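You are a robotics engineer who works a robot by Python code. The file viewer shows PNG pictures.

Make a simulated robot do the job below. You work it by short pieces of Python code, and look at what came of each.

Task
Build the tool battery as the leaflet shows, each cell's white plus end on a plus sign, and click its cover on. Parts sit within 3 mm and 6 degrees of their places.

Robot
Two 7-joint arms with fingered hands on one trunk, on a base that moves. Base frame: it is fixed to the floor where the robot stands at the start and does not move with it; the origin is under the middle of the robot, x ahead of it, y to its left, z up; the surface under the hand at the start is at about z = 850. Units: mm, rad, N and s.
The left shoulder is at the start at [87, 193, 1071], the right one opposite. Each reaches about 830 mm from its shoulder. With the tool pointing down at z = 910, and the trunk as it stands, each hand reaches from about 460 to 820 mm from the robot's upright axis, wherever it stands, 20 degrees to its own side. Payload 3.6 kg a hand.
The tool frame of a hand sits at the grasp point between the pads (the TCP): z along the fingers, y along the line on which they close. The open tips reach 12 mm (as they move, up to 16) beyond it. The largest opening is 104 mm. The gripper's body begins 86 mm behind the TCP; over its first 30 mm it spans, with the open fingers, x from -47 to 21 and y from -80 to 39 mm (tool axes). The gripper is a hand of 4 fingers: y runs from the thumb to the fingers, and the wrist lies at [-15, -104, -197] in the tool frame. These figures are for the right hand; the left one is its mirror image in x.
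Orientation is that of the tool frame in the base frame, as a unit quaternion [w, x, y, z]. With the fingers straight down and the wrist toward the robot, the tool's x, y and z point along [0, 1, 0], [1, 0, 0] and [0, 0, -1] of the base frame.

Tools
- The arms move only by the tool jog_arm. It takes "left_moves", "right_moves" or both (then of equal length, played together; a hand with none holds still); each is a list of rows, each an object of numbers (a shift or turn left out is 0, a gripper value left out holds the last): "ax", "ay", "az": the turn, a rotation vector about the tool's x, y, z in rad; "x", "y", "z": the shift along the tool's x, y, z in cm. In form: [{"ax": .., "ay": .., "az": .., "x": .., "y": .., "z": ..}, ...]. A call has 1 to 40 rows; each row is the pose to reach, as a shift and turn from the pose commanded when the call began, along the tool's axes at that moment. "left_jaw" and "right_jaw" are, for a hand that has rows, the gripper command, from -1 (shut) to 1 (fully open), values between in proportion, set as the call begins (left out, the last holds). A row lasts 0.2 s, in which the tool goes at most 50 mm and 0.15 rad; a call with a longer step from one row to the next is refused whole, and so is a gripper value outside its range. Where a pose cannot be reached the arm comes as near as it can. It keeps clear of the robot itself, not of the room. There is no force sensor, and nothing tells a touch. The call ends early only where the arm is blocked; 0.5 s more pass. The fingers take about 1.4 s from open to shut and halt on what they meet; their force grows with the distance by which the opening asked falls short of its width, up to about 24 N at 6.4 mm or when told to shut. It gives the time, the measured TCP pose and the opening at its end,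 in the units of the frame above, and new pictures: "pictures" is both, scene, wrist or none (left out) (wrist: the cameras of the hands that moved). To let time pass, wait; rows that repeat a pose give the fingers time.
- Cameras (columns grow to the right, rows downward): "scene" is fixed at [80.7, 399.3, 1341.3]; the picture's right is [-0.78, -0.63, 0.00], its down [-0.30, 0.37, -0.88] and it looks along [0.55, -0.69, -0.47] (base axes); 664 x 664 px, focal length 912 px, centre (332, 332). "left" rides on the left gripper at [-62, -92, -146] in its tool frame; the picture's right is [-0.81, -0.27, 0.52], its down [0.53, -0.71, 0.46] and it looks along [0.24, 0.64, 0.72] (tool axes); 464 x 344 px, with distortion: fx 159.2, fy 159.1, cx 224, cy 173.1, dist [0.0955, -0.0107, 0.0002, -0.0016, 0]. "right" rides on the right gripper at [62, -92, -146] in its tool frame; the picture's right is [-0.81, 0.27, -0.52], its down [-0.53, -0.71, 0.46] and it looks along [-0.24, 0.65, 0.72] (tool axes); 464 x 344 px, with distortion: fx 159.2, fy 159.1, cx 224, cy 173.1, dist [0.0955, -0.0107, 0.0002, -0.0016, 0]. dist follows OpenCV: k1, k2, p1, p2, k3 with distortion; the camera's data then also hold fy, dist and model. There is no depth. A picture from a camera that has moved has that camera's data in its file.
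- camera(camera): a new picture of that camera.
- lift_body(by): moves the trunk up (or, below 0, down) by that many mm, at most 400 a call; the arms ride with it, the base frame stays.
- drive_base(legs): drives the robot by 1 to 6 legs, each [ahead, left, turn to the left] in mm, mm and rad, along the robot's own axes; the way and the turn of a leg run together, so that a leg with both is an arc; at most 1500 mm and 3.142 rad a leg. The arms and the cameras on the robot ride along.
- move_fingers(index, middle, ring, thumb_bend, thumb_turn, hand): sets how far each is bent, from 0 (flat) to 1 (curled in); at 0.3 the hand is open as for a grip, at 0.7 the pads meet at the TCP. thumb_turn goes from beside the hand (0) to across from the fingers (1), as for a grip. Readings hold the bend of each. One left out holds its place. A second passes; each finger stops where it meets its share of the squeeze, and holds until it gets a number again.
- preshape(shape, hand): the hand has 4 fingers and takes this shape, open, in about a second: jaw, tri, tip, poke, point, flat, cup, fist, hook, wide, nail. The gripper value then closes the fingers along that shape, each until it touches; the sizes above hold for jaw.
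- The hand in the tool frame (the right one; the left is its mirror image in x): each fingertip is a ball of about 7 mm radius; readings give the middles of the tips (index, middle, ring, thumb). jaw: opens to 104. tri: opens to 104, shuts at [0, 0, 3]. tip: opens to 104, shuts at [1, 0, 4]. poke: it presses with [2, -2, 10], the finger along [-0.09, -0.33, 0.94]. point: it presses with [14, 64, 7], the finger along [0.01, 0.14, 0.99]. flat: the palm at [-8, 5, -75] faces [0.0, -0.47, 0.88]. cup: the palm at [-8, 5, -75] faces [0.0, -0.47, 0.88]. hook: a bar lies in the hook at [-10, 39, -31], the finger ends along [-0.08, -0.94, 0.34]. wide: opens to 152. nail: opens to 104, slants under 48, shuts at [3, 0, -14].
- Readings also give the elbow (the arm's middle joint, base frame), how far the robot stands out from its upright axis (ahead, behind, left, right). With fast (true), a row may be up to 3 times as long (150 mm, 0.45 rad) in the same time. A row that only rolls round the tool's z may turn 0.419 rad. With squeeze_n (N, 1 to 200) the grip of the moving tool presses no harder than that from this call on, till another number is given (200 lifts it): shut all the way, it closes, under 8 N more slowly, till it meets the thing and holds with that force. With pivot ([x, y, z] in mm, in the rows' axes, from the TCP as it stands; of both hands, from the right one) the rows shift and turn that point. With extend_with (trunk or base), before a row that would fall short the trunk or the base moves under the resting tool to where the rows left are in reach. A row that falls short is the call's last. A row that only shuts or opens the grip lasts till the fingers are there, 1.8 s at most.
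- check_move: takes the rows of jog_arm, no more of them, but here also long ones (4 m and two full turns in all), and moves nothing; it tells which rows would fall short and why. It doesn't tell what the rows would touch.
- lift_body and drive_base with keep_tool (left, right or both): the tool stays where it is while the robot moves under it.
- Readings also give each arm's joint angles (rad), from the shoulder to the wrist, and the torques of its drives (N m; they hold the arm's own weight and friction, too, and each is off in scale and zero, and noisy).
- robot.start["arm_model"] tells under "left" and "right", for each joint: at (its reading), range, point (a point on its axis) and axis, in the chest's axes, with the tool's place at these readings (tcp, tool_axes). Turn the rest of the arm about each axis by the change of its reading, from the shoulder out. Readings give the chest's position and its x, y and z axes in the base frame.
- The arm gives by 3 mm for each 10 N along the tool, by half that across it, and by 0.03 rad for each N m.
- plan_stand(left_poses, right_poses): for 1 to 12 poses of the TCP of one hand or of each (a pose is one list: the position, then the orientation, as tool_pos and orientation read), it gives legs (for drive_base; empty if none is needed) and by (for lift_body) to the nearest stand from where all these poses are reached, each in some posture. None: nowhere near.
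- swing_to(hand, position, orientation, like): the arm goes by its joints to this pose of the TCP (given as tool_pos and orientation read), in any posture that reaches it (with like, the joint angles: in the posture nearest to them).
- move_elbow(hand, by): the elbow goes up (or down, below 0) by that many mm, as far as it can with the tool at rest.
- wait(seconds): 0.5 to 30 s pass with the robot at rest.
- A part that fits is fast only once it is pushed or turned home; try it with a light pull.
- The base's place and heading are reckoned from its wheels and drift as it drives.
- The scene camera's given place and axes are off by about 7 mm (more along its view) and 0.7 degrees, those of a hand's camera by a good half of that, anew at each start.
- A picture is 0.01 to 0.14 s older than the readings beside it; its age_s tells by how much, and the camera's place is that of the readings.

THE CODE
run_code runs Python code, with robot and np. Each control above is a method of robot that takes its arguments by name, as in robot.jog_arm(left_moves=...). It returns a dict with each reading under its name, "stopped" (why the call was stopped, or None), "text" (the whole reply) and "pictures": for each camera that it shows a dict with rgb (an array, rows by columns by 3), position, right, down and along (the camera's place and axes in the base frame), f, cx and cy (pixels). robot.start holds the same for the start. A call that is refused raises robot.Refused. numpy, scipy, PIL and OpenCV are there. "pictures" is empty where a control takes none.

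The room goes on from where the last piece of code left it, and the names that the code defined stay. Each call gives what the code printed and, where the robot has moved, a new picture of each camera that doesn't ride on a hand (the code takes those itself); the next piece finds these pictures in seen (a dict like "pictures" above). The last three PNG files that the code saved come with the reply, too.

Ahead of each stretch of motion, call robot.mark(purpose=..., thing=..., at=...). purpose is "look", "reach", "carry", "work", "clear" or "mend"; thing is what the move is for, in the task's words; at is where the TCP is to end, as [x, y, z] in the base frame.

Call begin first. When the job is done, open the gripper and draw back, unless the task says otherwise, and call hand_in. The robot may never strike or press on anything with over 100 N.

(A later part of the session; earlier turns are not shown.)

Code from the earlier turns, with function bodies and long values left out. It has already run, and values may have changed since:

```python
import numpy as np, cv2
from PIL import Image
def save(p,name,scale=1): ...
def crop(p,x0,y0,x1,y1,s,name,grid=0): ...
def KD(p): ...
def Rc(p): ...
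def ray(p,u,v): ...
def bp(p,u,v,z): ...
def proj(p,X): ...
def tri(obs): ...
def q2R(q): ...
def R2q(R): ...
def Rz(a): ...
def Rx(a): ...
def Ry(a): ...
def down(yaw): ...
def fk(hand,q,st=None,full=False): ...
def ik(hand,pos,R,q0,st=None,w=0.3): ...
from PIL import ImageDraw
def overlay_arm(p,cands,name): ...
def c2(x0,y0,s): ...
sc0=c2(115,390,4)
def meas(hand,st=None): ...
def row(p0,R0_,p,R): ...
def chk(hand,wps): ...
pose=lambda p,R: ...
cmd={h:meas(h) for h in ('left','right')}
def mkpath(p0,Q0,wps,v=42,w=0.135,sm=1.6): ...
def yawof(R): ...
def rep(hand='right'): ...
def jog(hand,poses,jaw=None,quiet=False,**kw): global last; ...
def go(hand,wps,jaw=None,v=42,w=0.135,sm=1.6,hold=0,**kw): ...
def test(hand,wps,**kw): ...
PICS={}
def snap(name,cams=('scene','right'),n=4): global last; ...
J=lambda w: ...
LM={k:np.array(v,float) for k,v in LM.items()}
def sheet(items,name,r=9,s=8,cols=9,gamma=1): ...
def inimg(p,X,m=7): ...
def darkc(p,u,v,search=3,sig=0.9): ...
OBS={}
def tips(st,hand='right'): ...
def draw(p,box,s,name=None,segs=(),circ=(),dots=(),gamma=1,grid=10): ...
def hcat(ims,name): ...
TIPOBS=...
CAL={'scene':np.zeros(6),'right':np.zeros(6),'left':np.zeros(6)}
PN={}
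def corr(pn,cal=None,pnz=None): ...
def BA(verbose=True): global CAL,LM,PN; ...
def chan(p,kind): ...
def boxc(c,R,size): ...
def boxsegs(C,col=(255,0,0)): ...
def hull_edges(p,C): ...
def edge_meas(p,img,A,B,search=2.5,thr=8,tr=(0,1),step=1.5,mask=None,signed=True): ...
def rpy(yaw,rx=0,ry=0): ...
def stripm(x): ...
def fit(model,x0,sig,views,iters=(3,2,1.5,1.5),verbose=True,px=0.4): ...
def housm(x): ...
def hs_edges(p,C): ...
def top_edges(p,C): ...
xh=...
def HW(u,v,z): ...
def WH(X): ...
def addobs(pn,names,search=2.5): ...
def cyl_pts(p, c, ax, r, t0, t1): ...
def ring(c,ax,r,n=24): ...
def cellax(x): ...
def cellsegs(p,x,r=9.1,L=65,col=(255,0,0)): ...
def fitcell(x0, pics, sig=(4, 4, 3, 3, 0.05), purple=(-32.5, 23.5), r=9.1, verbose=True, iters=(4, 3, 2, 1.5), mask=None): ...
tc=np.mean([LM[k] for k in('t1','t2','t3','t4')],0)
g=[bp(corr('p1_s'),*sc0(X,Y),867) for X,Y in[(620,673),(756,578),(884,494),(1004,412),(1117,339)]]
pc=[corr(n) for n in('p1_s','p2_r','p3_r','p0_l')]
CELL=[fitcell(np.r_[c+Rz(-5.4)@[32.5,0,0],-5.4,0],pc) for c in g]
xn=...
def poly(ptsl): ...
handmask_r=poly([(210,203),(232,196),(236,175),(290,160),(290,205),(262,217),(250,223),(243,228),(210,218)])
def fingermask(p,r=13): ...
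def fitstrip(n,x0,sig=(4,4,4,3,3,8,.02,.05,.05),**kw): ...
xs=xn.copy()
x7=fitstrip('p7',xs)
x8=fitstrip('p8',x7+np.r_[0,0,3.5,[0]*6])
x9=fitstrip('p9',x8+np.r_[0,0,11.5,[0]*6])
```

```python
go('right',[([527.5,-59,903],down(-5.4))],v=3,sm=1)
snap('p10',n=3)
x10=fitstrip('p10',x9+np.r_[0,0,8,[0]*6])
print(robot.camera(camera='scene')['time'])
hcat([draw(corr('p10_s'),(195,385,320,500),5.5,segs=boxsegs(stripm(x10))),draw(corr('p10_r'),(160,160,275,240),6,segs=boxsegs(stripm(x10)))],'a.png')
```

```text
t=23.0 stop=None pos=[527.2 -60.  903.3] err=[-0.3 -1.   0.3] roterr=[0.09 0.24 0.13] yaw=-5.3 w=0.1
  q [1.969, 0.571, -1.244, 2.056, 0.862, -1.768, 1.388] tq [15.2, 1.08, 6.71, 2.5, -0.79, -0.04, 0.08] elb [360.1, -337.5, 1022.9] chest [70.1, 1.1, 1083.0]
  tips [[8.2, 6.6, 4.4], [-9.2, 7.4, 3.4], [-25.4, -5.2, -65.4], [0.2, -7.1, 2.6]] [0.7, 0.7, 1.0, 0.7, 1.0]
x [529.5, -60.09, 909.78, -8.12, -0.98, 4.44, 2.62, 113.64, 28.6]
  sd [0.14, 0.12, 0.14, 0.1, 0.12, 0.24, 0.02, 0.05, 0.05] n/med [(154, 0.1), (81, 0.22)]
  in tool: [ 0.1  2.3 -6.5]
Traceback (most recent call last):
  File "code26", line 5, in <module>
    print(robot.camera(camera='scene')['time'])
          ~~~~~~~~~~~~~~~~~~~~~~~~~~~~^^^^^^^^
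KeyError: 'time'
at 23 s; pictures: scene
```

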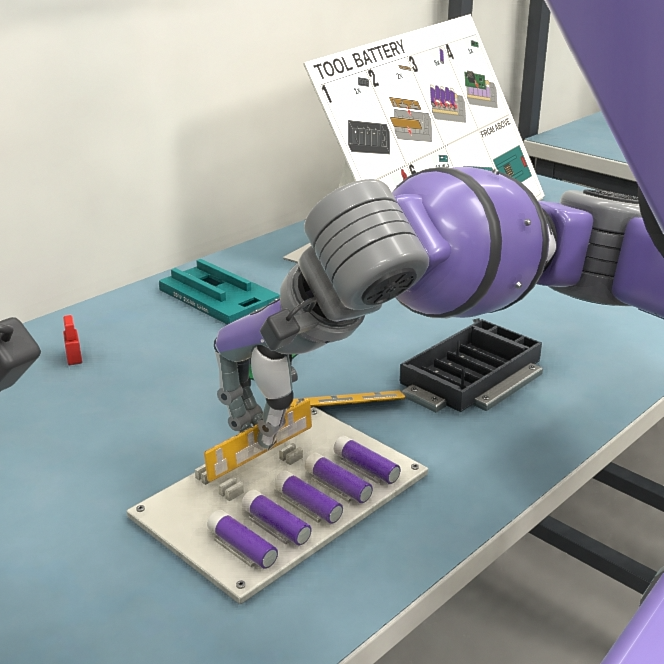

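```python
xh=fit(housm,xh,[5,5,5,2,3,3,3],[(corr('p5_s'),'dark',hs_edges,15),(corr('p0_r'),'dark',top_edges,15),(corr('p5_r'),'dark',top_edges,15),(corr('p2_r'),'dark',top_edges,15)])
def ortho(p,z,ur=(-48,48),vr=(-80,80),s=8,gamma=0.6,segs=(),f=None,grid=10,gain=1):
    f=f or HW
    vs=np.arange(vr[1],vr[0],-1/s)-0.5/s;us=np.arange(ur[1],ur[0],-1/s)-0.5/s
    V,U=np.meshgrid(vs,us);o=f(0,0,z);eu=f(1,0,z)-o;ev=f(0,1,z)-o
    X=o+U.reshape(-1,1)*eu+V.reshape(-1,1)*ev;uv=proj(p,X).reshape(*U.shape,2).astype(np.float32)
    a=cv2.remap(p['rgb'].astype(np.float32),uv[...,0],uv[...,1],cv2.INTER_CUBIC)
    im=Image.fromarray((255*np.clip(gain*a/255,0,1)**gamma).astype(np.uint8));d=ImageDraw.Draw(im)
    g=lambda u,v:((vr[1]-v)*s,(ur[1]-u)*s)
    for v in range(int(np.ceil(vr[0]/grid))*grid,int(vr[1]),grid): x,_=g(0,v);d.line([(x,0),(x,8)],fill=(255,0,0));d.text((x+2,8),str(v),fill=(255,0,0))
    for u in range(int(np.ceil(ur[0]/grid))*grid,int(ur[1]),grid): _,y=g(u,0);d.line([(0,y),(8,y)],fill=(255,0,0));d.text((10,y-4),str(u),fill=(255,0,0))
    for a_,b_ in segs: d.line([g(*a_),g(*b_)],fill=(255,0,0))
    return im
ortho(corr('p5_r'),xh[2],gain=1.8,gamma=0.8).save('a.png');ortho(corr('p5_s'),xh[2],gain=1.8,gamma=0.8).save('b.png')
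ortho(corr('p5_r'),854.5,gain=1.8,gamma=0.8).save('c.png')
```

```text
x [481.92, -334.95, 875.14, -5.8, 78.66, 139.22, 23.12]
  sd [0.09, 0.14, 0.12, 0.07, 0.15, 0.18, 0.19] n/med [(149, 0.14), (67, 0.55), (122, 0.33), (64, 0.44)]
at 23 s; pictures: a.png, b.png, c.png
```

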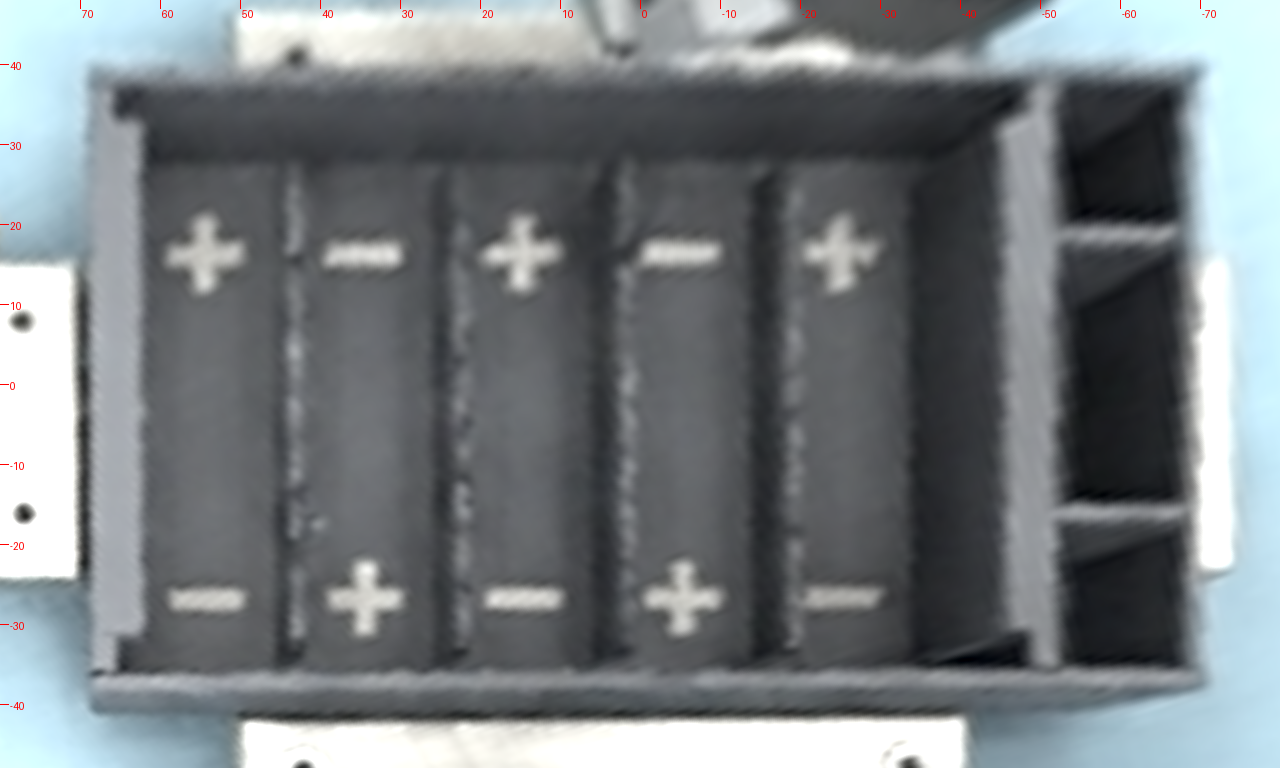

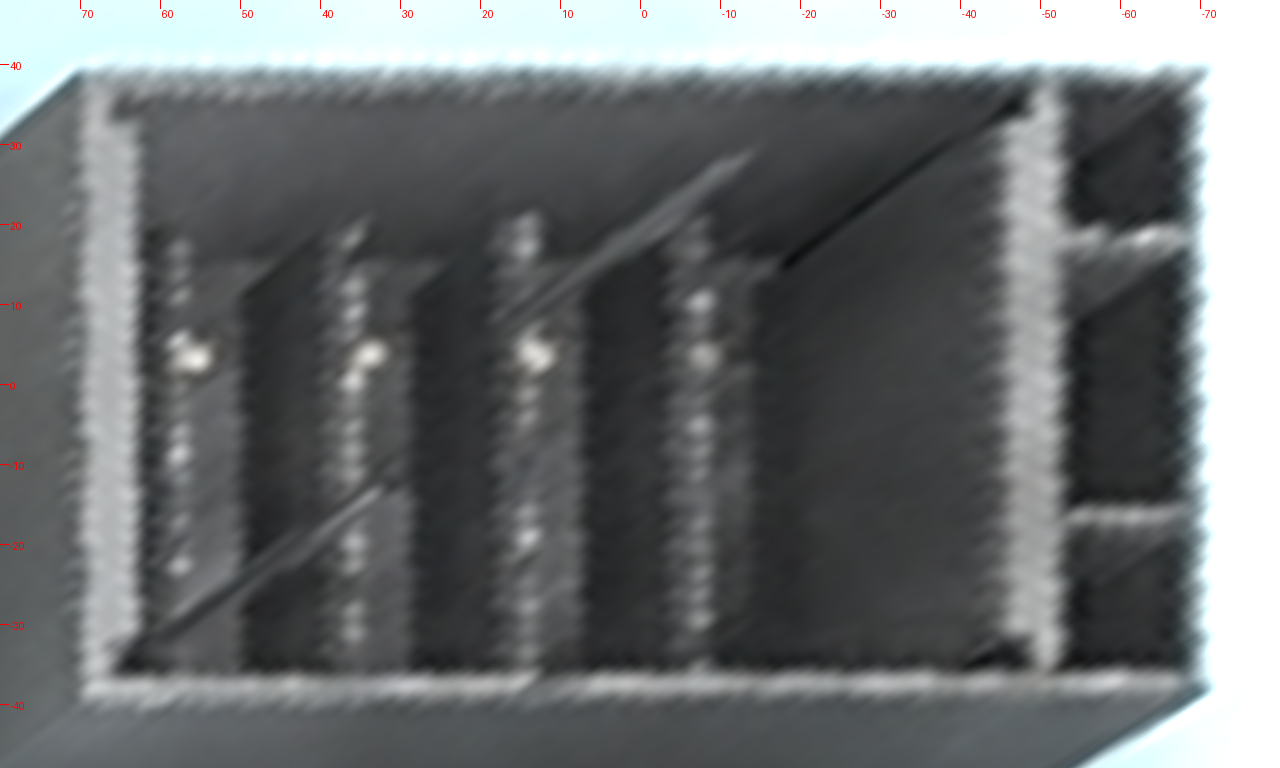

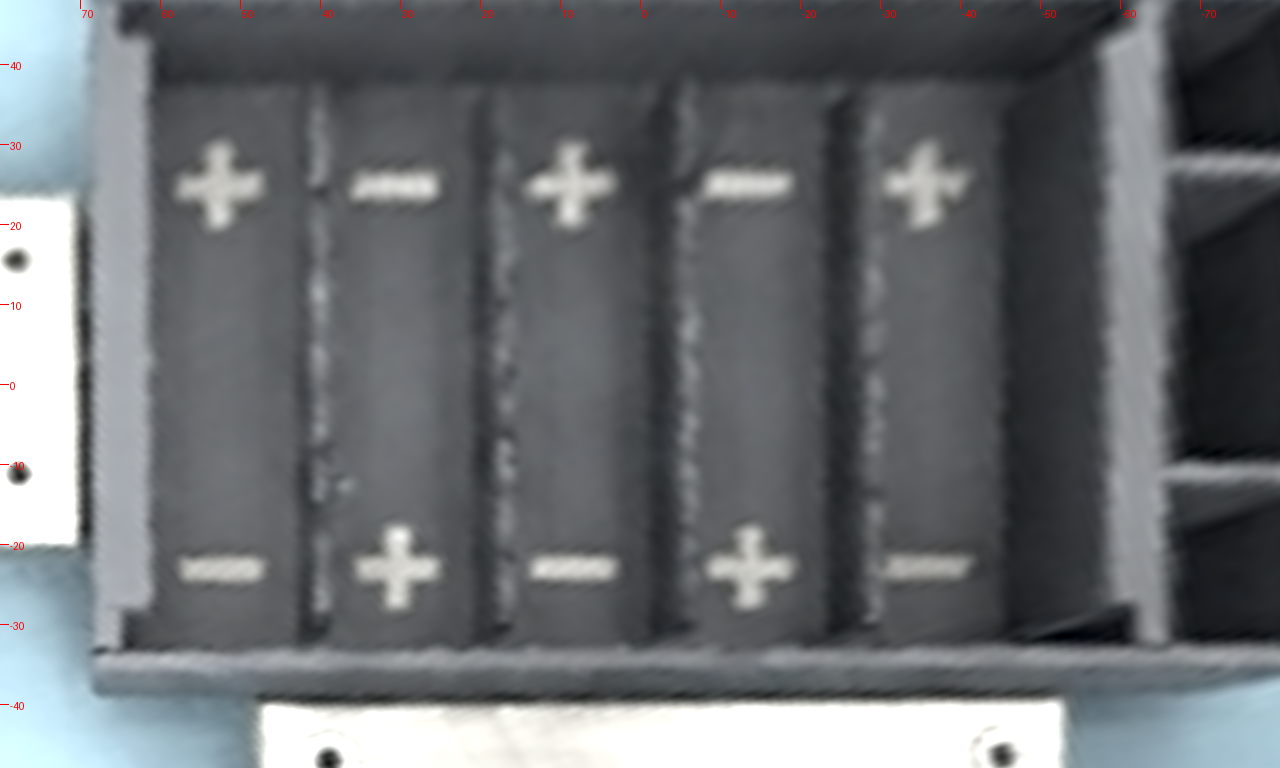

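```python
# rim model. x: cx,cy,z,yaw, Wo(half), Wi(half), Ws(half, block), vL_out, vL_slot, vL_in, vR_in, vR_slot, vP0, vP1, vR_out
def rim_edges(x):
    Wo,Wi,Ws,a0,a1,a2,b2,b1,p0,p1,b0=x[4:15]
    # (u0,v0,u1,v1, direction (du,dv) from the bright to the dark side)
    return [(Wo,a0,Wo,b0,-1,0),(-Wo+2,b0,Wo-2,b0,0,1),(-Wo+2,a0,Wo-2,a0,0,-1,'L'),
            (Wi,a2,Wi,b2,-1,0),(-Wi,a2,-Wi,b2,1,0),(-Wo,a0,-Wo,b0,-1,0,'N'),
            (-Ws,a2,Ws,a2,0,-1),(-Ws,b2,Ws,b2,0,1),(-Wi+1,p0,-20,p0,0,-1),(-14,p0,14,p0,0,-1),(20,p0,Wi-1,p0,0,-1),
            (Ws,a1,Wi,a1,0,-1),(-Ws,a1,-Wi,a1,0,-1),(Ws,b1,Wi,b1,0,1),(-Ws,b1,-Wi,b1,0,1),
            (Ws,a1,Ws,a2,1,0),(-Ws,a1,-Ws,a2,-1,0),(Ws,b1,Ws,b2,1,0),(-Ws,b1,-Ws,b2,-1,0),(-14,p1,14,p1,0,1)]
def rimm(x):
    R=Rz(x[3]);o=np.array(x[:3]);P_=[]
    for e in rim_edges(x):
        P_+=[o+R@[e[0],e[1],0],o+R@[e[2],e[3],0],o+R@[(e[0]+e[2])/2+e[4],(e[1]+e[3])/2+e[5],0]]
    return np.array(P_)
def oriented(p,C,ks):
    out=[]
    for k in ks:
        a,b,c=proj(p,C[3*k:3*k+3]);t=b-a;m=proj(p,(C[3*k]+C[3*k+1])/2)[0]
        out.append((3*k,3*k+1) if np.array([t[1],-t[0]])@(c-m)>0 else (3*k+1,3*k))
    return out
def rim_vis(p,C):
    ks=[0,1,3,4,5,6,7,8,9,10,11,12,13,14,15,16,17,18,19]
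    out=oriented(p,C,ks)
    if p['cam']=='scene': out+=[e[::-1] for e in oriented(p,C,[2])]
    return out
xr0=np.r_[HW(0.7,0,875.1),xh[3],39,36.7,32.4,69,65.8,62.2,-45.3,-48.6,-52,-67.5,-69.8]
xr=fit(rimm,xr0,[1,.01,1,1]+[1]*11,[(corr('p5_s'),'log',rim_vis,4),(corr('p5_r'),'log',rim_vis,4)],iters=(1.5,1.2,1.2))
xh[:4]=xr[:4]
def rimsegs2d(x): return [((e[0],e[1]),(e[2],e[3])) for e in rim_edges(x)]
def rimsegs(x,col=(0,255,255)): C=rimm(x);return [(C[3*k],C[3*k+1],col) for k in range(len(C)//3)]
a=ortho(corr('p5_r'),xh[2],gain=1.8,gamma=0.8,segs=rimsegs2d(xr));a.save('a.png')
ortho(corr('p5_s'),xh[2],gain=1.8,gamma=0.8,segs=rimsegs2d(xr)).save('b.png')
```

```text
x [482.79, -335.02, 874.95, -5.51, 38.93, 36.88, 32.15, 69.29, 65.52, 62.3, -45.54, -48.61, -52.91, -68.64, -68.74]
  sd [0.05, 0.01, 0.06, 0.04, 0.05, 0.05, 0.22, 0.14, 0.15, 0.07, 0.1, 0.23, 0.11, 0.15, 0.11] n/med [(411, 0.23), (427, 0.16)]
at 23 s; pictures: a.png, b.png
```

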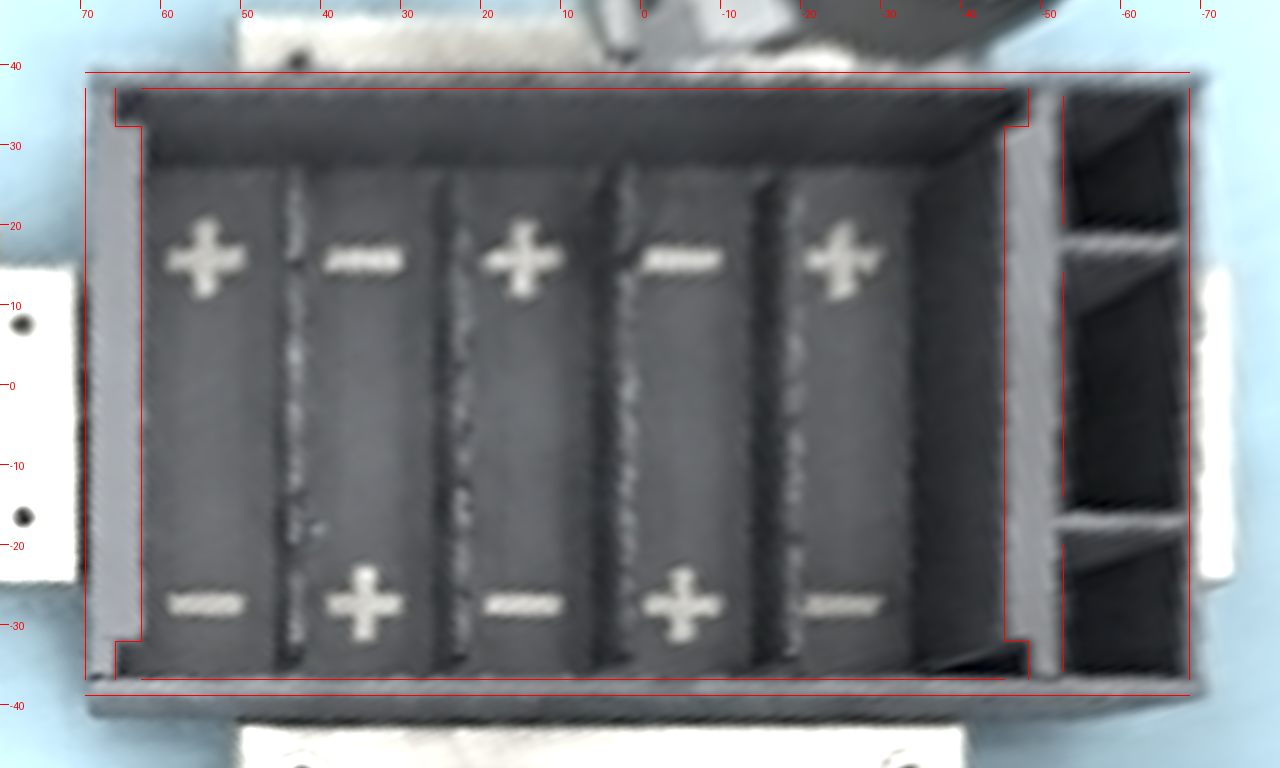

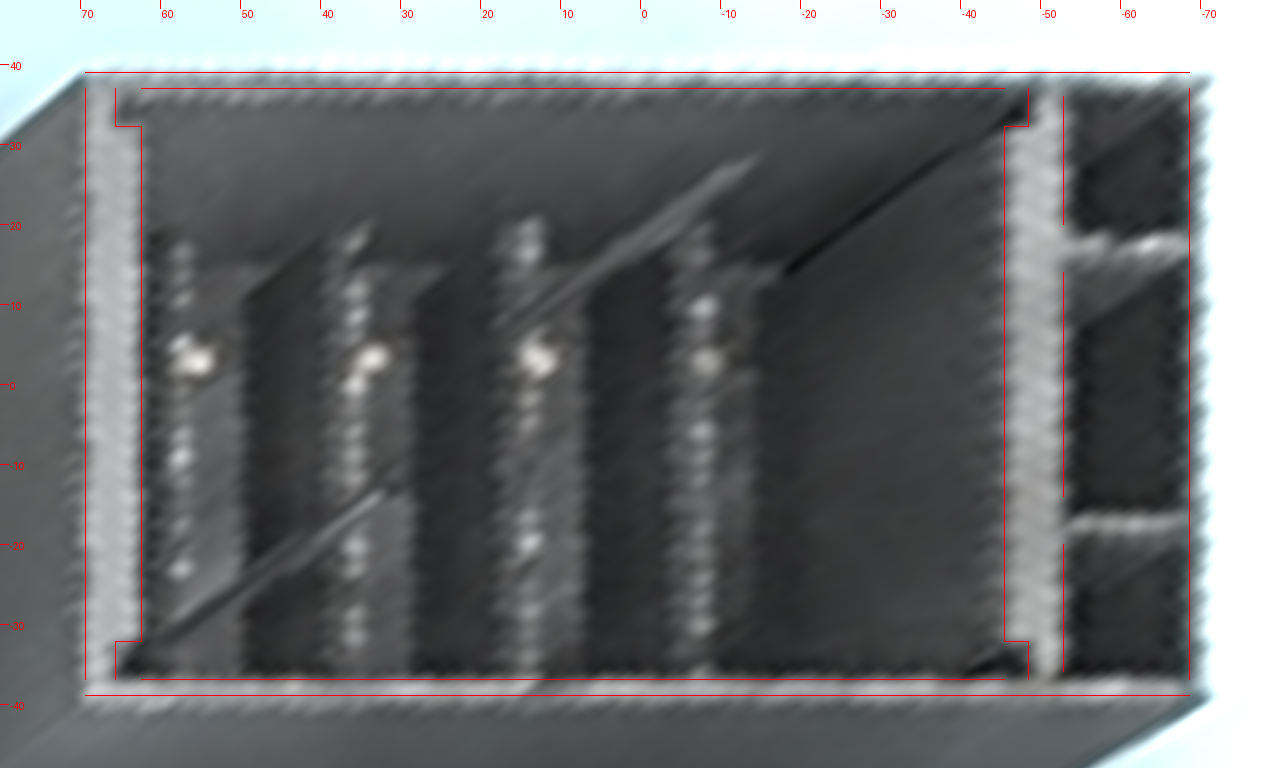

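```python
def strip_bottom(x): R=rpy(*x[3:6]);return np.array(x[:3])-R[:,2]*x[8],R
def newcmd(now,goal,hand='right',base=None):
    p,R=base or cmd[hand];dR=goal[1]@now[1].T
    return np.array(goal[0])+dR@(p-now[0]),dR@R
goal=(HW(34.5,8.45,880.5),rpy(xh[3]))
p,R=newcmd(strip_bottom(x10),goal);print(p)
robot.mark(purpose='carry',thing='second contact strip',at=(p-[0,0,18]).tolist())
go('right',[([527.3,-75,916],cmd['right'][1],20),(p+[1,25,14],R,35),(p,R,14)])
snap('p11')
it=addobs('p11_r',['s1','s2','s3','s4','t2']);BA(False);print(PN['p11_r'])
x11=fitstrip('p11',np.r_[HW(34.5,8.45,909),xh[3],0,0,x10[6:]],iters=(4,3,2,1.5))
def showstrip(n,x,name='a.png'):
    sg=boxsegs(stripm(x))+rimsegs(xr)
    hcat([draw(corr(n+'_s'),(390,280,500,400),6,segs=sg,gamma=0.7),draw(corr(n+'_r'),(160,160,275,260),6.2,segs=sg,gamma=0.7)],name)
    b,R=strip_bottom(x);print('bottom ends (u,v,z):',WH(b+R[:,1]*x[7]/2).round(2),WH(b-R[:,1]*x[7]/2).round(2),'lean',round(x[5],1))
showstrip('p11',x11)
```

```text
[ 516.43408925 -328.8588651   902.19654407]
t=25.8 stop=None pos=[ 518.3 -327.6  902. ] err=[ 1.9  1.3 -0.2] roterr=[-0.09  0.04  0.07] yaw=-2.7 w=0.0
  q [1.794, 1.424, -1.101, 2.121, 1.079, -1.147, 0.815] tq [8.84, 5.58, 7.04, 1.63, -0.65, 0.33, 0.12] elb [156.8, -498.2, 1058.3] chest [70.1, 1.1, 1083.5]
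  tips [[8.2, 6.6, 4.4], [-8.4, 7.7, 3.8], [-25.9, -4.3, -64.9], [0.2, -7.1, 2.6]] [0.7, 0.7, 1.0, 0.7, 1.0]
[-0.00070608  0.00058092  0.0020575  -0.57301213  0.15567526 -0.35905668]
x [518.15, -327.64, 911.22, -2.66, 1.52, -1.35, 2.62, 113.64, 28.6]
  sd [0.16, 0.15, 0.17, 0.12, 0.17, 0.26, 0.02, 0.05, 0.05] n/med [(88, 0.12), (81, 0.12)]
  in tool: [ 0.1  0.6 -9.2]
bottom ends (u,v,z): [ 32.3   68.25 884.14] [ 37.95 -45.2  881.13] lean -1.4
at 26 s; pictures: scene, a.png
```

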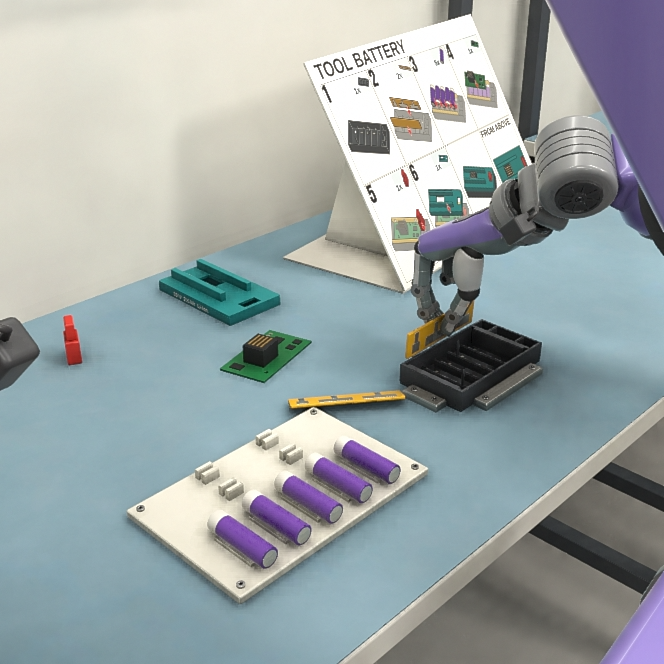

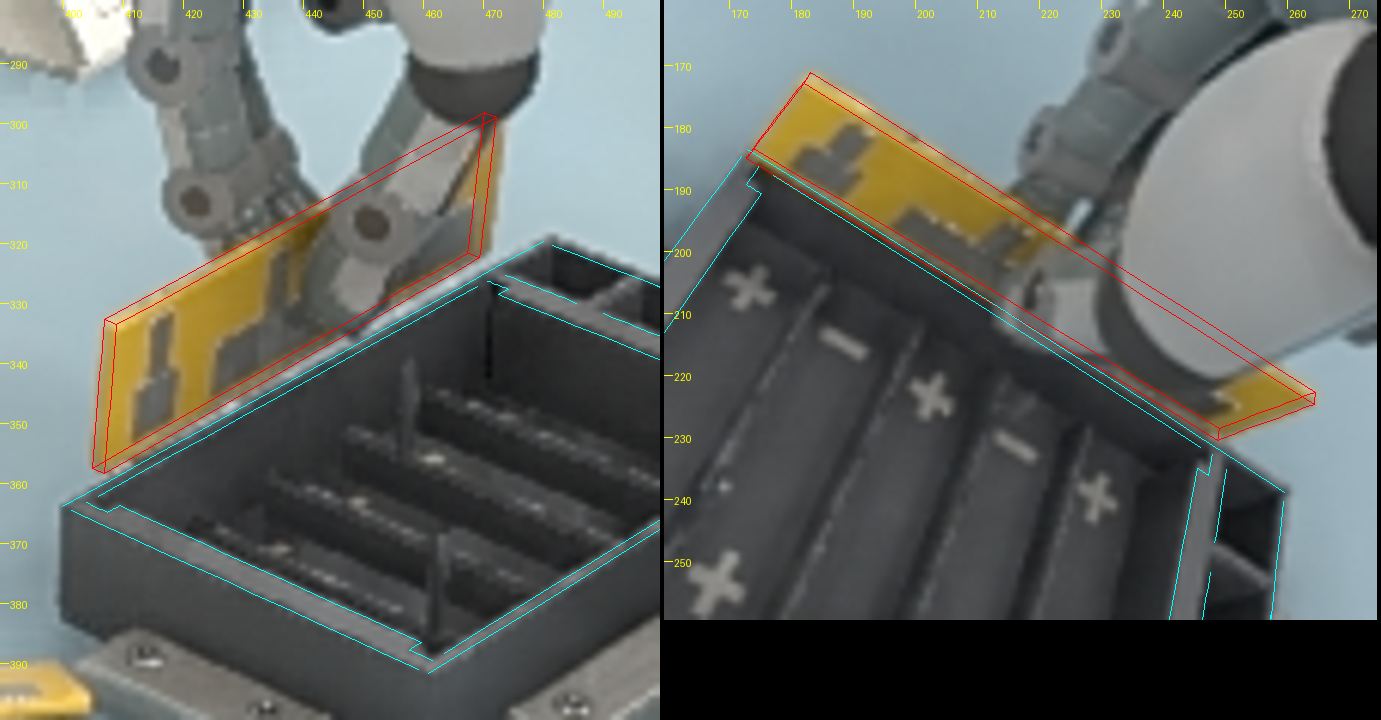

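```python
s,r=corr('p11_s'),corr('p11_r')
ms=poly([(441,300),(452,285),(480,285),(480,299),(474,302),(469,309),(461,322),(457,331),(448,337),(438,332)])
x11=fit(stripm,np.r_[x11[:3]-[-1,1,1.5],-4.5,0,0,x10[6:]],(4,4,4,3,3,8,.02,.05,.05),[(s,'orange',hull_edges,6,ms),(r,'orange',hull_edges,8,handmask_r)],iters=(3,2,1.5,1.5))
showstrip('p11',x11,'a.png')
hcat([draw(s,(395,290,490,375),7.5,gamma=0.7),draw(r,(165,160,275,245),6,gamma=0.7)],'b.png')
d=np.abs(PICS['p11_r']['rgb']-PICS['p10_r']['rgb'])
hcat([draw(corr(n),(165,160,275,245),6,gamma=0.7) for n in('p10_r','p11_r')],'c.png')
```

```text
x [517.41, -327.4, 911.96, -3.45, 0.72, -1.35, 2.62, 113.64, 28.6]
  sd [0.16, 0.15, 0.17, 0.12, 0.18, 0.26, 0.02, 0.05, 0.05] n/med [(91, 0.19), (90, 0.18)]
bottom ends (u,v,z): [ 32.35  68.07 884.08] [ 36.43 -45.49 882.66] lean -1.4
at 26 s; pictures: a.png, b.png, c.png
```

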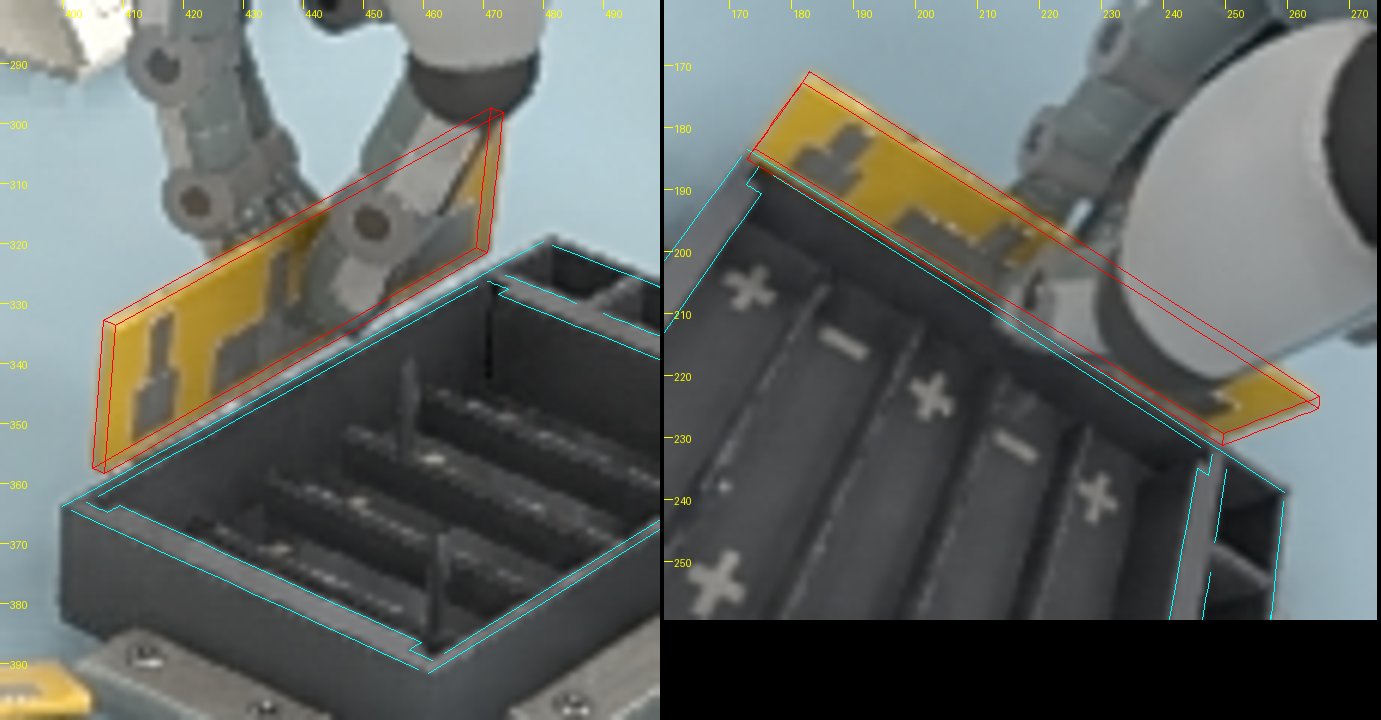

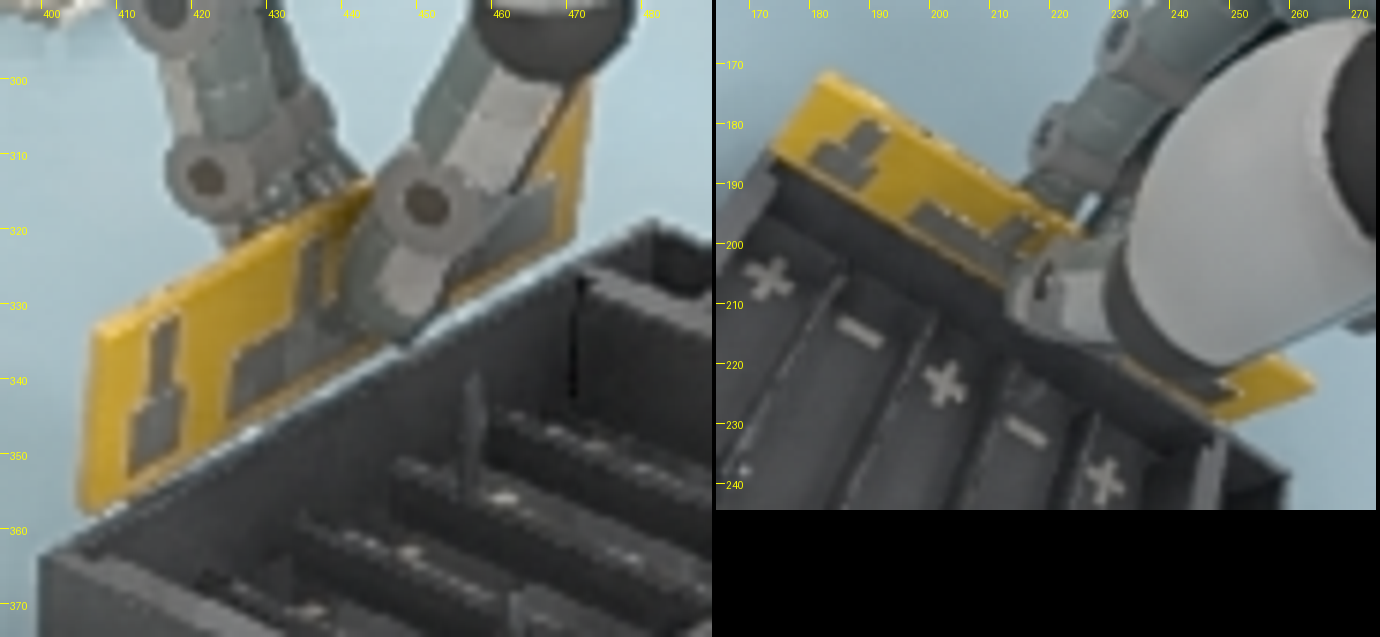

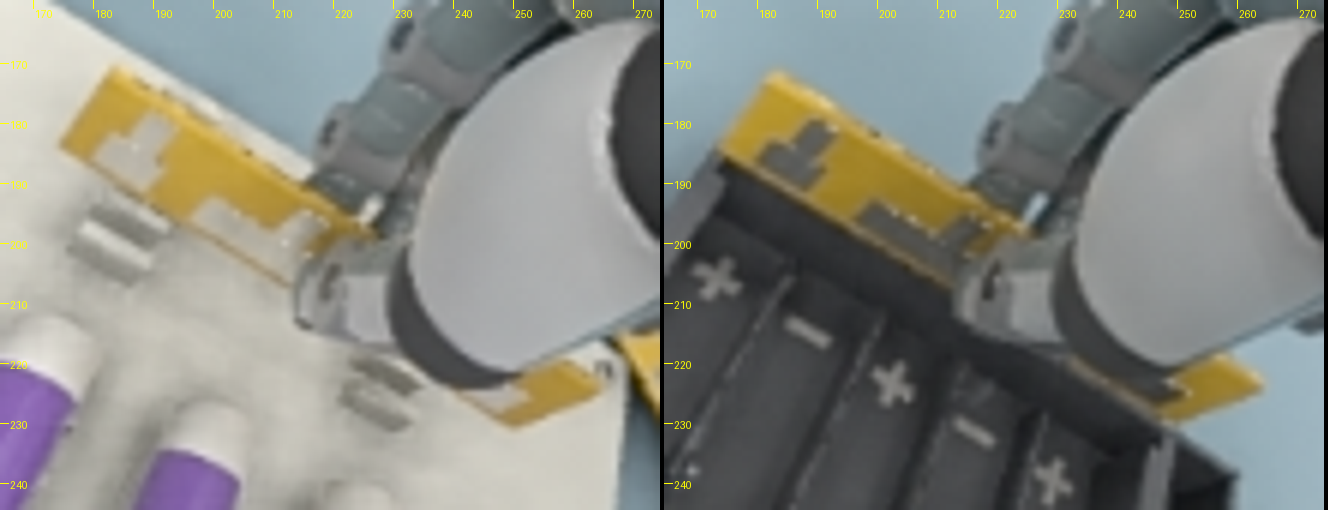

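```python
it=[]
for n in('p6_r','p7_r','p8_r','p9_r','p10_r'): it+=addobs(n,['t1','t2','s1','s2'])
sheet(it+[(a,b,c) for (a,b),c in OBS.items() if a=='p11_r'],'a.png')
# colour-channel shifts on a dark/bright edge
for pn,A,B in [('p11_s',HW(39,69.5,858),HW(39,69.5,872)),('p11_s',HW(-30,-69.8,875),HW(30,-69.8,875)),('p11_r',HW(-30,-69.8,875),HW(-10,-69.8,875))]:
    p=corr(pn)
    for k in range(3):
        m=edge_meas(p,p['rgb'][...,k],A,B,2,10,signed=False)
        print(pn,k,np.mean([(uv-proj(p,A+t*(B-A))[0])@nr for t,uv,nr in m]).round(2),end='; ')
    print()
p=PICS['p11_s']['rgb'];print(p[345,400:413].round().astype(int).T);print(p[308,468:479].round().astype(int).T)
p=PICS['p11_r']['rgb'];print(p[178,173:184].round().astype(int).T)
```

```text
p11_s 0 -0.04; p11_s 1 -0.04; p11_s 2 -0.04; 
p11_s 0 -0.66; p11_s 1 -0.66; p11_s 2 -0.66; 
p11_r 0 0.4; p11_r 1 0.36; p11_r 2 0.34; 
[[129 128 128 129 133 148 141 154 172 173 172 166 129]
 [155 154 155 155 155 155 125 120 131 130 129 128 102]
 [163 162 164 164 161 145  83  44  34  27  31  48  50]]
[[ 98 131 135 133 122 139 169 157 154 153 153]
 [ 80 104 103 102 100 138 188 186 184 184 184]
 [ 48  52  38  40  56 119 189 196 196 196 196]]
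[[112 112 112 117 128 139 148 155 158 158 158]
 [139 138 136 136 133 128 122 120 120 120 120]
 [150 149 145 137 117  84  52  33  24  22  22]]
at 26 s; pictures: a.png
```

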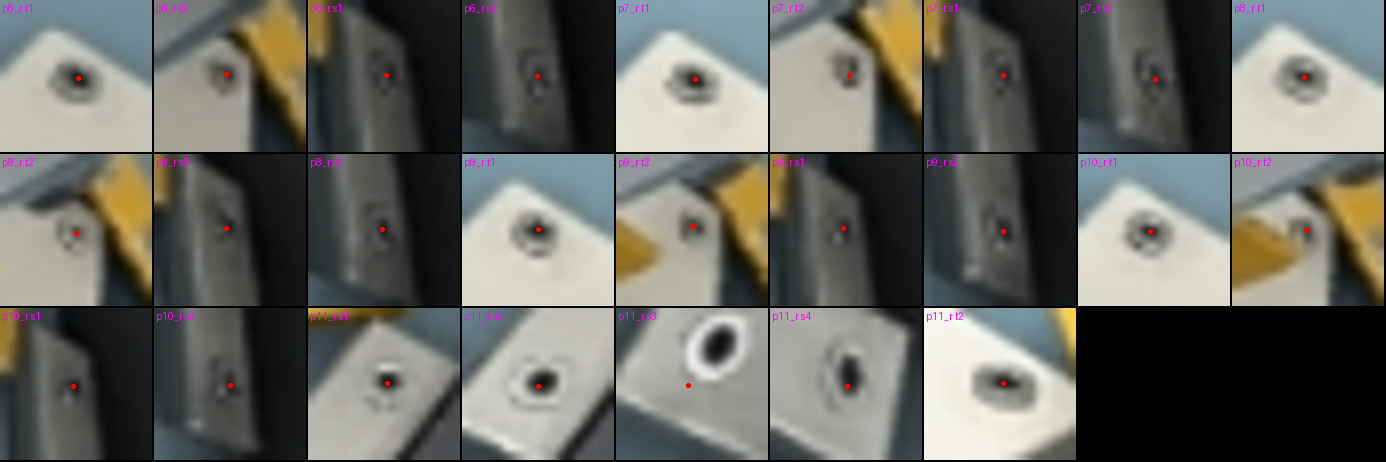

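```python
OBS['p11_r','s3']=darkc(PICS['p11_r'],*(OBS['p11_r','s3']+[3.5,-5]),search=2,sig=1.4)
OBS['p11_r','s4']=darkc(PICS['p11_r'],*(OBS['p11_r','s4']+[0.2,-1.5]),search=2,sig=1.4)
OBS['p11_r','s2']=darkc(PICS['p11_r'],*OBS['p11_r','s2'],search=2,sig=1.2)
c=corr('p11_r',CAL,{})
for k in('s1','s2','s3','s4','t2'): print(k,(OBS['p11_r',k]-proj(c,LM[k])[0]).round(2))
BA()
sheet([(a,b,c) for (a,b),c in OBS.items() if a in('p11_r','p5_r')],'a.png')
```

```text
s1 [ 0.87 -1.03]
s2 [ 1.38 -1.63]
s3 [ 2.52 -3.88]
s4 [ 0.84 -2.49]
t2 [ 1.12 -0.84]
scene [0.12 0.15 0.11] [-0.   2.6 -6.5]
right [ 0.12 -0.12  0.  ] [ 1.7  1.6 -5.8]
left [-0.06  0.16 -0.47] [ 2.4 -0.2 -2.6]
p0_l [-0.02 -0.    0.03] [-0.03 -0.05 -0.01]
p0_r [ 0.23 -0.01  0.03] [0.02 0.18 0.28]
p10_r [ 0.01 -0.    0.  ] [-0.08  0.05  0.04]
p11_r [ 0.    0.02 -0.  ] [-1.47  0.13 -0.14]
p2_r [-0.13  0.02 -0.04] [-0.12 -0.34  0.  ]
p3_r [-0.01 -0.02  0.02] [ 0.6  -0.05  0.31]
p4_r [-0.01  0.01 -0.05] [-0.19 -1.3  -0.11]
p5_r [ 0.01 -0.04 -0.02] [ 0.81  0.03 -0.02]
p6_r [-0.05  0.03 -0.  ] [-0.29 -0.1  -0.1 ]
p7_r [-0.06  0.02  0.01] [-0.17 -0.08 -0.12]
p8_r [ 0.08 -0.02  0.06] [ 0.72  0.19 -0.16]
p9_r [ 0.03 -0.01  0.02] [-0.03  0.54  0.09]
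{'s1': [503.4, -258.5, 860.4], 's2': [477.6, -256.2, 860.4], 's3': [439.1, -290.4, 860.4], 's4': [431.7, -371.5, 860.4], 's5': [535.2, -299.0, 860.4], 't1': [574.3, 38.0, 860.6], 't2': [555.5, -162.9, 860.6], 't3': [429.3, -151.2, 860.6], 't4': [448.0, 49.8, 860.6]}
rms 0.20747813519987598 {('p7_r', 't2'): [-0.1, -0.8], ('p8_r', 's1'): [-0.2, -0.9], ('p3_s', 0): [1.3, 1.1], ('p3_s', 3): [-0.2, -0.9], ('p2_s', 2): [0.8, -0.4], ('p2_s', 3): [-0.4, -1.1]}
at 26 s; pictures: a.png
```

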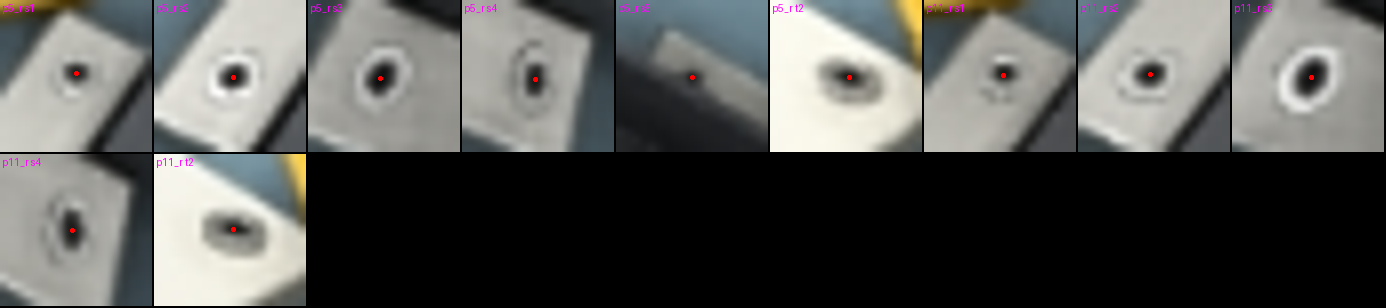

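```python
import inspect
def BA(verbose=True):
    global CAL,PN,LM
    hp=sorted({a for a,b in OBS if PICS[a]['cam']!='scene'});ln=sorted({b for a,b in OBS});allp=sorted({a for a,b in OBS}|{t[0] for t in TIPOBS})
    def un(x):
        cal={'scene':x[:6],'right':x[6:12],'left':x[12:18]};pnz={n:x[18+6*i:24+6*i] for i,n in enumerate(hp)};o=18+6*len(hp)
        return cal,pnz,{n:x[o+3*i:o+3*i+3] for i,n in enumerate(ln)}
    d=np.radians;byp={}
    for (a,b),uv in OBS.items(): byp.setdefault(a,[]).append((b,uv))
    Wt={}
    def f(x,det=False):
        cal,pnz,lm=un(x);C={n:corr(n,cal,pnz) for n in allp};r=[];D={}
        for a,l in byp.items():
            E=proj(C[a],[lm[b] for b,_ in l])-np.array([uv for _,uv in l])
            for (b,_),e in zip(l,E): r+=list(e/0.3*Wt.get((a,b),1));D[a,b]=e
        for a,i,uv in TIPOBS:
            c=C[a] if PICS[a]['cam']=='scene' else corr(a,cal,{})
            e=proj(c,tips(PICS[a]['st'])[i])[0]-uv;r+=list(e/1.5);D[a,i]=e
        r+=list(cal['scene']/[d(.45),d(.45),d(.45),4,4,7])
        for h in('right','left'): r+=list(cal[h]/[d(.3),d(.3),d(.3),2.3,2.3,3.5])
        for n in hp: r+=list(pnz[n]/[d(.13),d(.13),d(.13),.8,.8,.5])
        for g in 'ts':
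            z=np.array([lm[n][2] for n in ln if n[0]==g]);r+=list((z-z.mean())/0.1)
        r+=list((lm['t1']+lm['t3']-lm['t2']-lm['t4'])[:2]/0.1)
        r.append((lm['t1']-lm['t2'])@(lm['t3']-lm['t2'])/200/0.1)
        return D if det else np.array(r)
    x=np.r_[CAL['scene'],CAL['right'],CAL['left'],np.concatenate([PN.get(n,np.zeros(6)) for n in hp]),np.concatenate([LM[n] for n in ln])]
    for it in range(3):
        r=f(x);Jm=np.array([(f(x+np.eye(len(x))[k]*1e-5)-r)/1e-5 for k in range(len(x))]).T
        x=x-np.linalg.lstsq(Jm,r,rcond=None)[0]
        Wt.update({k:1/np.sqrt(1+(np.linalg.norm(e)/0.6)**2) for k,e in f(x,True).items()})
    CAL,PN,lm=un(x);LM.update(lm);D=f(x,True);sd=np.sqrt(np.diag(np.linalg.inv(Jm.T@Jm)))
    if verbose:
        for i,(k,v) in enumerate(CAL.items()): print(k,np.degrees(v[:3]).round(2),v[3:].round(1),'sd',sd[6*i+3:6*i+6].round(1))
        print({k:v[3:].round(1).tolist() for k,v in PN.items()})
        print({k:v.round(1).tolist() for k,v in lm.items()})
    print('rms',np.sqrt(np.mean([v**2 for k,v in D.items() if isinstance(k[1],str)])).round(3),{k:v.round(1).tolist() for k,v in D.items() if np.abs(v).max()>0.7 and isinstance(k[1],str)})
BA()
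def refit_rim(names,full=False):
    global xr
    xr=fit(rimm,xr,[1,1,1,1]+[1 if full else 0.01]*11 if not full else [1,.01,1,1]+[1]*11,[(corr(n),'gray',rim_vis,4) for n in names],iters=(1.8,1.3,1.2));xh[:4]=xr[:4]
refit_rim(['p5_s','p5_r','p11_r'],True)
xn=fit(stripm,xn,[5,5,5,2,0.05,2,1,3,3],[(corr('p5_s'),'orange',hull_edges,12)]+[(corr(n),'orange',hull_edges,12) for n in('p0_r','p2_r','p3_r')]+[(corr('p6_r'),'orange',hull_edges,12,handmask_r)])
for n,x in(('p7',x7),('p8',x8),('p9',x9),('p10',x10)):
    fitstrip(n,np.r_[x[:6],xn[6:]]);print('  PN',PN[n+'_r'][3:].round(1))
s,r=corr('p11_s'),corr('p11_r')
x11=fit(stripm,np.r_[x11[:6],xn[6:]],(4,4,4,3,3,8,.02,.05,.05),[(s,'orange',hull_edges,6,ms),(r,'orange',hull_edges,8,handmask_r)],iters=(3,2,1.5,1.5))
pp,R=meas('right');print('in tool',R.T@(x11[:3]-pp-PN['p11_r'][3:]))
showstrip('p11',x11,'a.png')
```

```text
scene [0.12 0.16 0.1 ] [-0.3  2.7 -5.2] sd [2.  1.9 2.3]
right [ 0.09 -0.12  0.01] [ 1.8  1.5 -5.3] sd [0.8 0.8 1.7]
left [-0.06  0.17 -0.42] [ 2.5 -0.4 -1.9] sd [1.6 1.7 2. ]
{'p0_l': [-0.1, -0.3, -0.0], 'p0_r': [0.1, 0.6, 0.4], 'p10_r': [-0.1, 0.0, 0.1], 'p11_r': [-1.6, 0.4, -0.2], 'p2_r': [-0.1, -0.6, -0.0], 'p3_r': [0.7, -0.1, 0.3], 'p4_r': [-0.3, -1.5, -0.1], 'p5_r': [0.9, 0.3, -0.2], 'p6_r': [-0.4, -0.2, -0.1], 'p7_r': [-0.4, -0.3, -0.2], 'p8_r': [0.9, 0.2, -0.2], 'p9_r': [-0.1, 0.8, 0.2]}
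{'s1': [503.6, -258.4, 860.4], 's2': [477.9, -256.2, 860.4], 's3': [439.4, -290.2, 860.4], 's4': [432.0, -371.3, 860.4], 's5': [535.4, -298.9, 860.4], 't1': [574.5, 37.7, 860.5], 't2': [555.8, -163.0, 860.5], 't3': [429.7, -151.3, 860.5], 't4': [448.4, 49.5, 860.5]}
rms 0.191 {('p7_r', 't2'): [-0.1, -1.0], ('p8_r', 's1'): [-0.2, -0.8]}
x [483.36, -335.02, 875.66, -5.42, 38.73, 36.8, 31.83, 69.72, 66.15, 62.91, -44.7, -47.81, -51.18, -68.68, -68.58]
  sd [0.04, 0.01, 0.06, 0.02, 0.03, 0.03, 0.16, 0.14, 0.11, 0.05, 0.08, 0.16, 0.08, 0.13, 0.09] n/med [(417, 0.35), (452, 0.13), (461, 0.15)]
x [527.66, -59.44, 887.71, -5.33, -0.01, -0.15, 2.48, 113.56, 28.58]
  sd [0.1, 0.1, 0.09, 0.05, 0.05, 0.43, 0.2, 0.23, 0.18] n/med [(155, 0.14), (83, 0.18), (57, 0.26), (96, 0.26), (52, 0.13)]
x [527.85, -59.64, 888.16, -5.73, 0.06, 0.37, 2.48, 113.55, 28.58]
  sd [0.15, 0.14, 0.17, 0.1, 0.13, 0.28, 0.02, 0.05, 0.05] n/med [(108, 0.13), (58, 0.17)]
  in tool: [ 1.4  1.  -8.4]
  PN [-0.4 -0.3 -0.2]
x [528.65, -60.13, 890.22, -5.54, 0.12, 2.52, 2.48, 113.56, 28.57]
  sd [0.16, 0.15, 0.18, 0.09, 0.12, 0.27, 0.02, 0.05, 0.05] n/med [(118, 0.11), (58, 0.22)]
  in tool: [-0.5  1.3 -7.2]
  PN [ 0.9  0.2 -0.2]
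x [528.93, -58.93, 903.02, -7.63, -0.66, 4.35, 2.48, 113.55, 28.6]
  sd [0.16, 0.15, 0.17, 0.1, 0.12, 0.23, 0.02, 0.05, 0.05] n/med [(158, 0.12), (77, 0.31)]
  in tool: [ 1.7  0.3 -8.4]
  PN [-0.1  0.8  0.2]
x [528.67, -59.44, 910.98, -7.7, -0.74, 4.24, 2.48, 113.56, 28.59]
  sd [0.14, 0.13, 0.14, 0.09, 0.12, 0.24, 0.02, 0.05, 0.05] n/med [(151, 0.1), (83, 0.2)]
  in tool: [ 0.7  1.4 -7.7]
  PN [-0.1  0.   0.1]
x [517.41, -326.9, 911.84, -3.55, 0.58, -2.19, 2.48, 113.55, 28.57]
  sd [0.14, 0.15, 0.16, 0.09, 0.15, 0.26, 0.02, 0.05, 0.05] n/med [(92, 0.09), (86, 0.23)]
in tool [ 0.4386371   1.45160721 -9.92066385]
bottom ends (u,v,z): [ 32.36  68.37 883.86] [ 36.06 -45.12 882.71] lean -2.2
at 26 s; pictures: a.png
```

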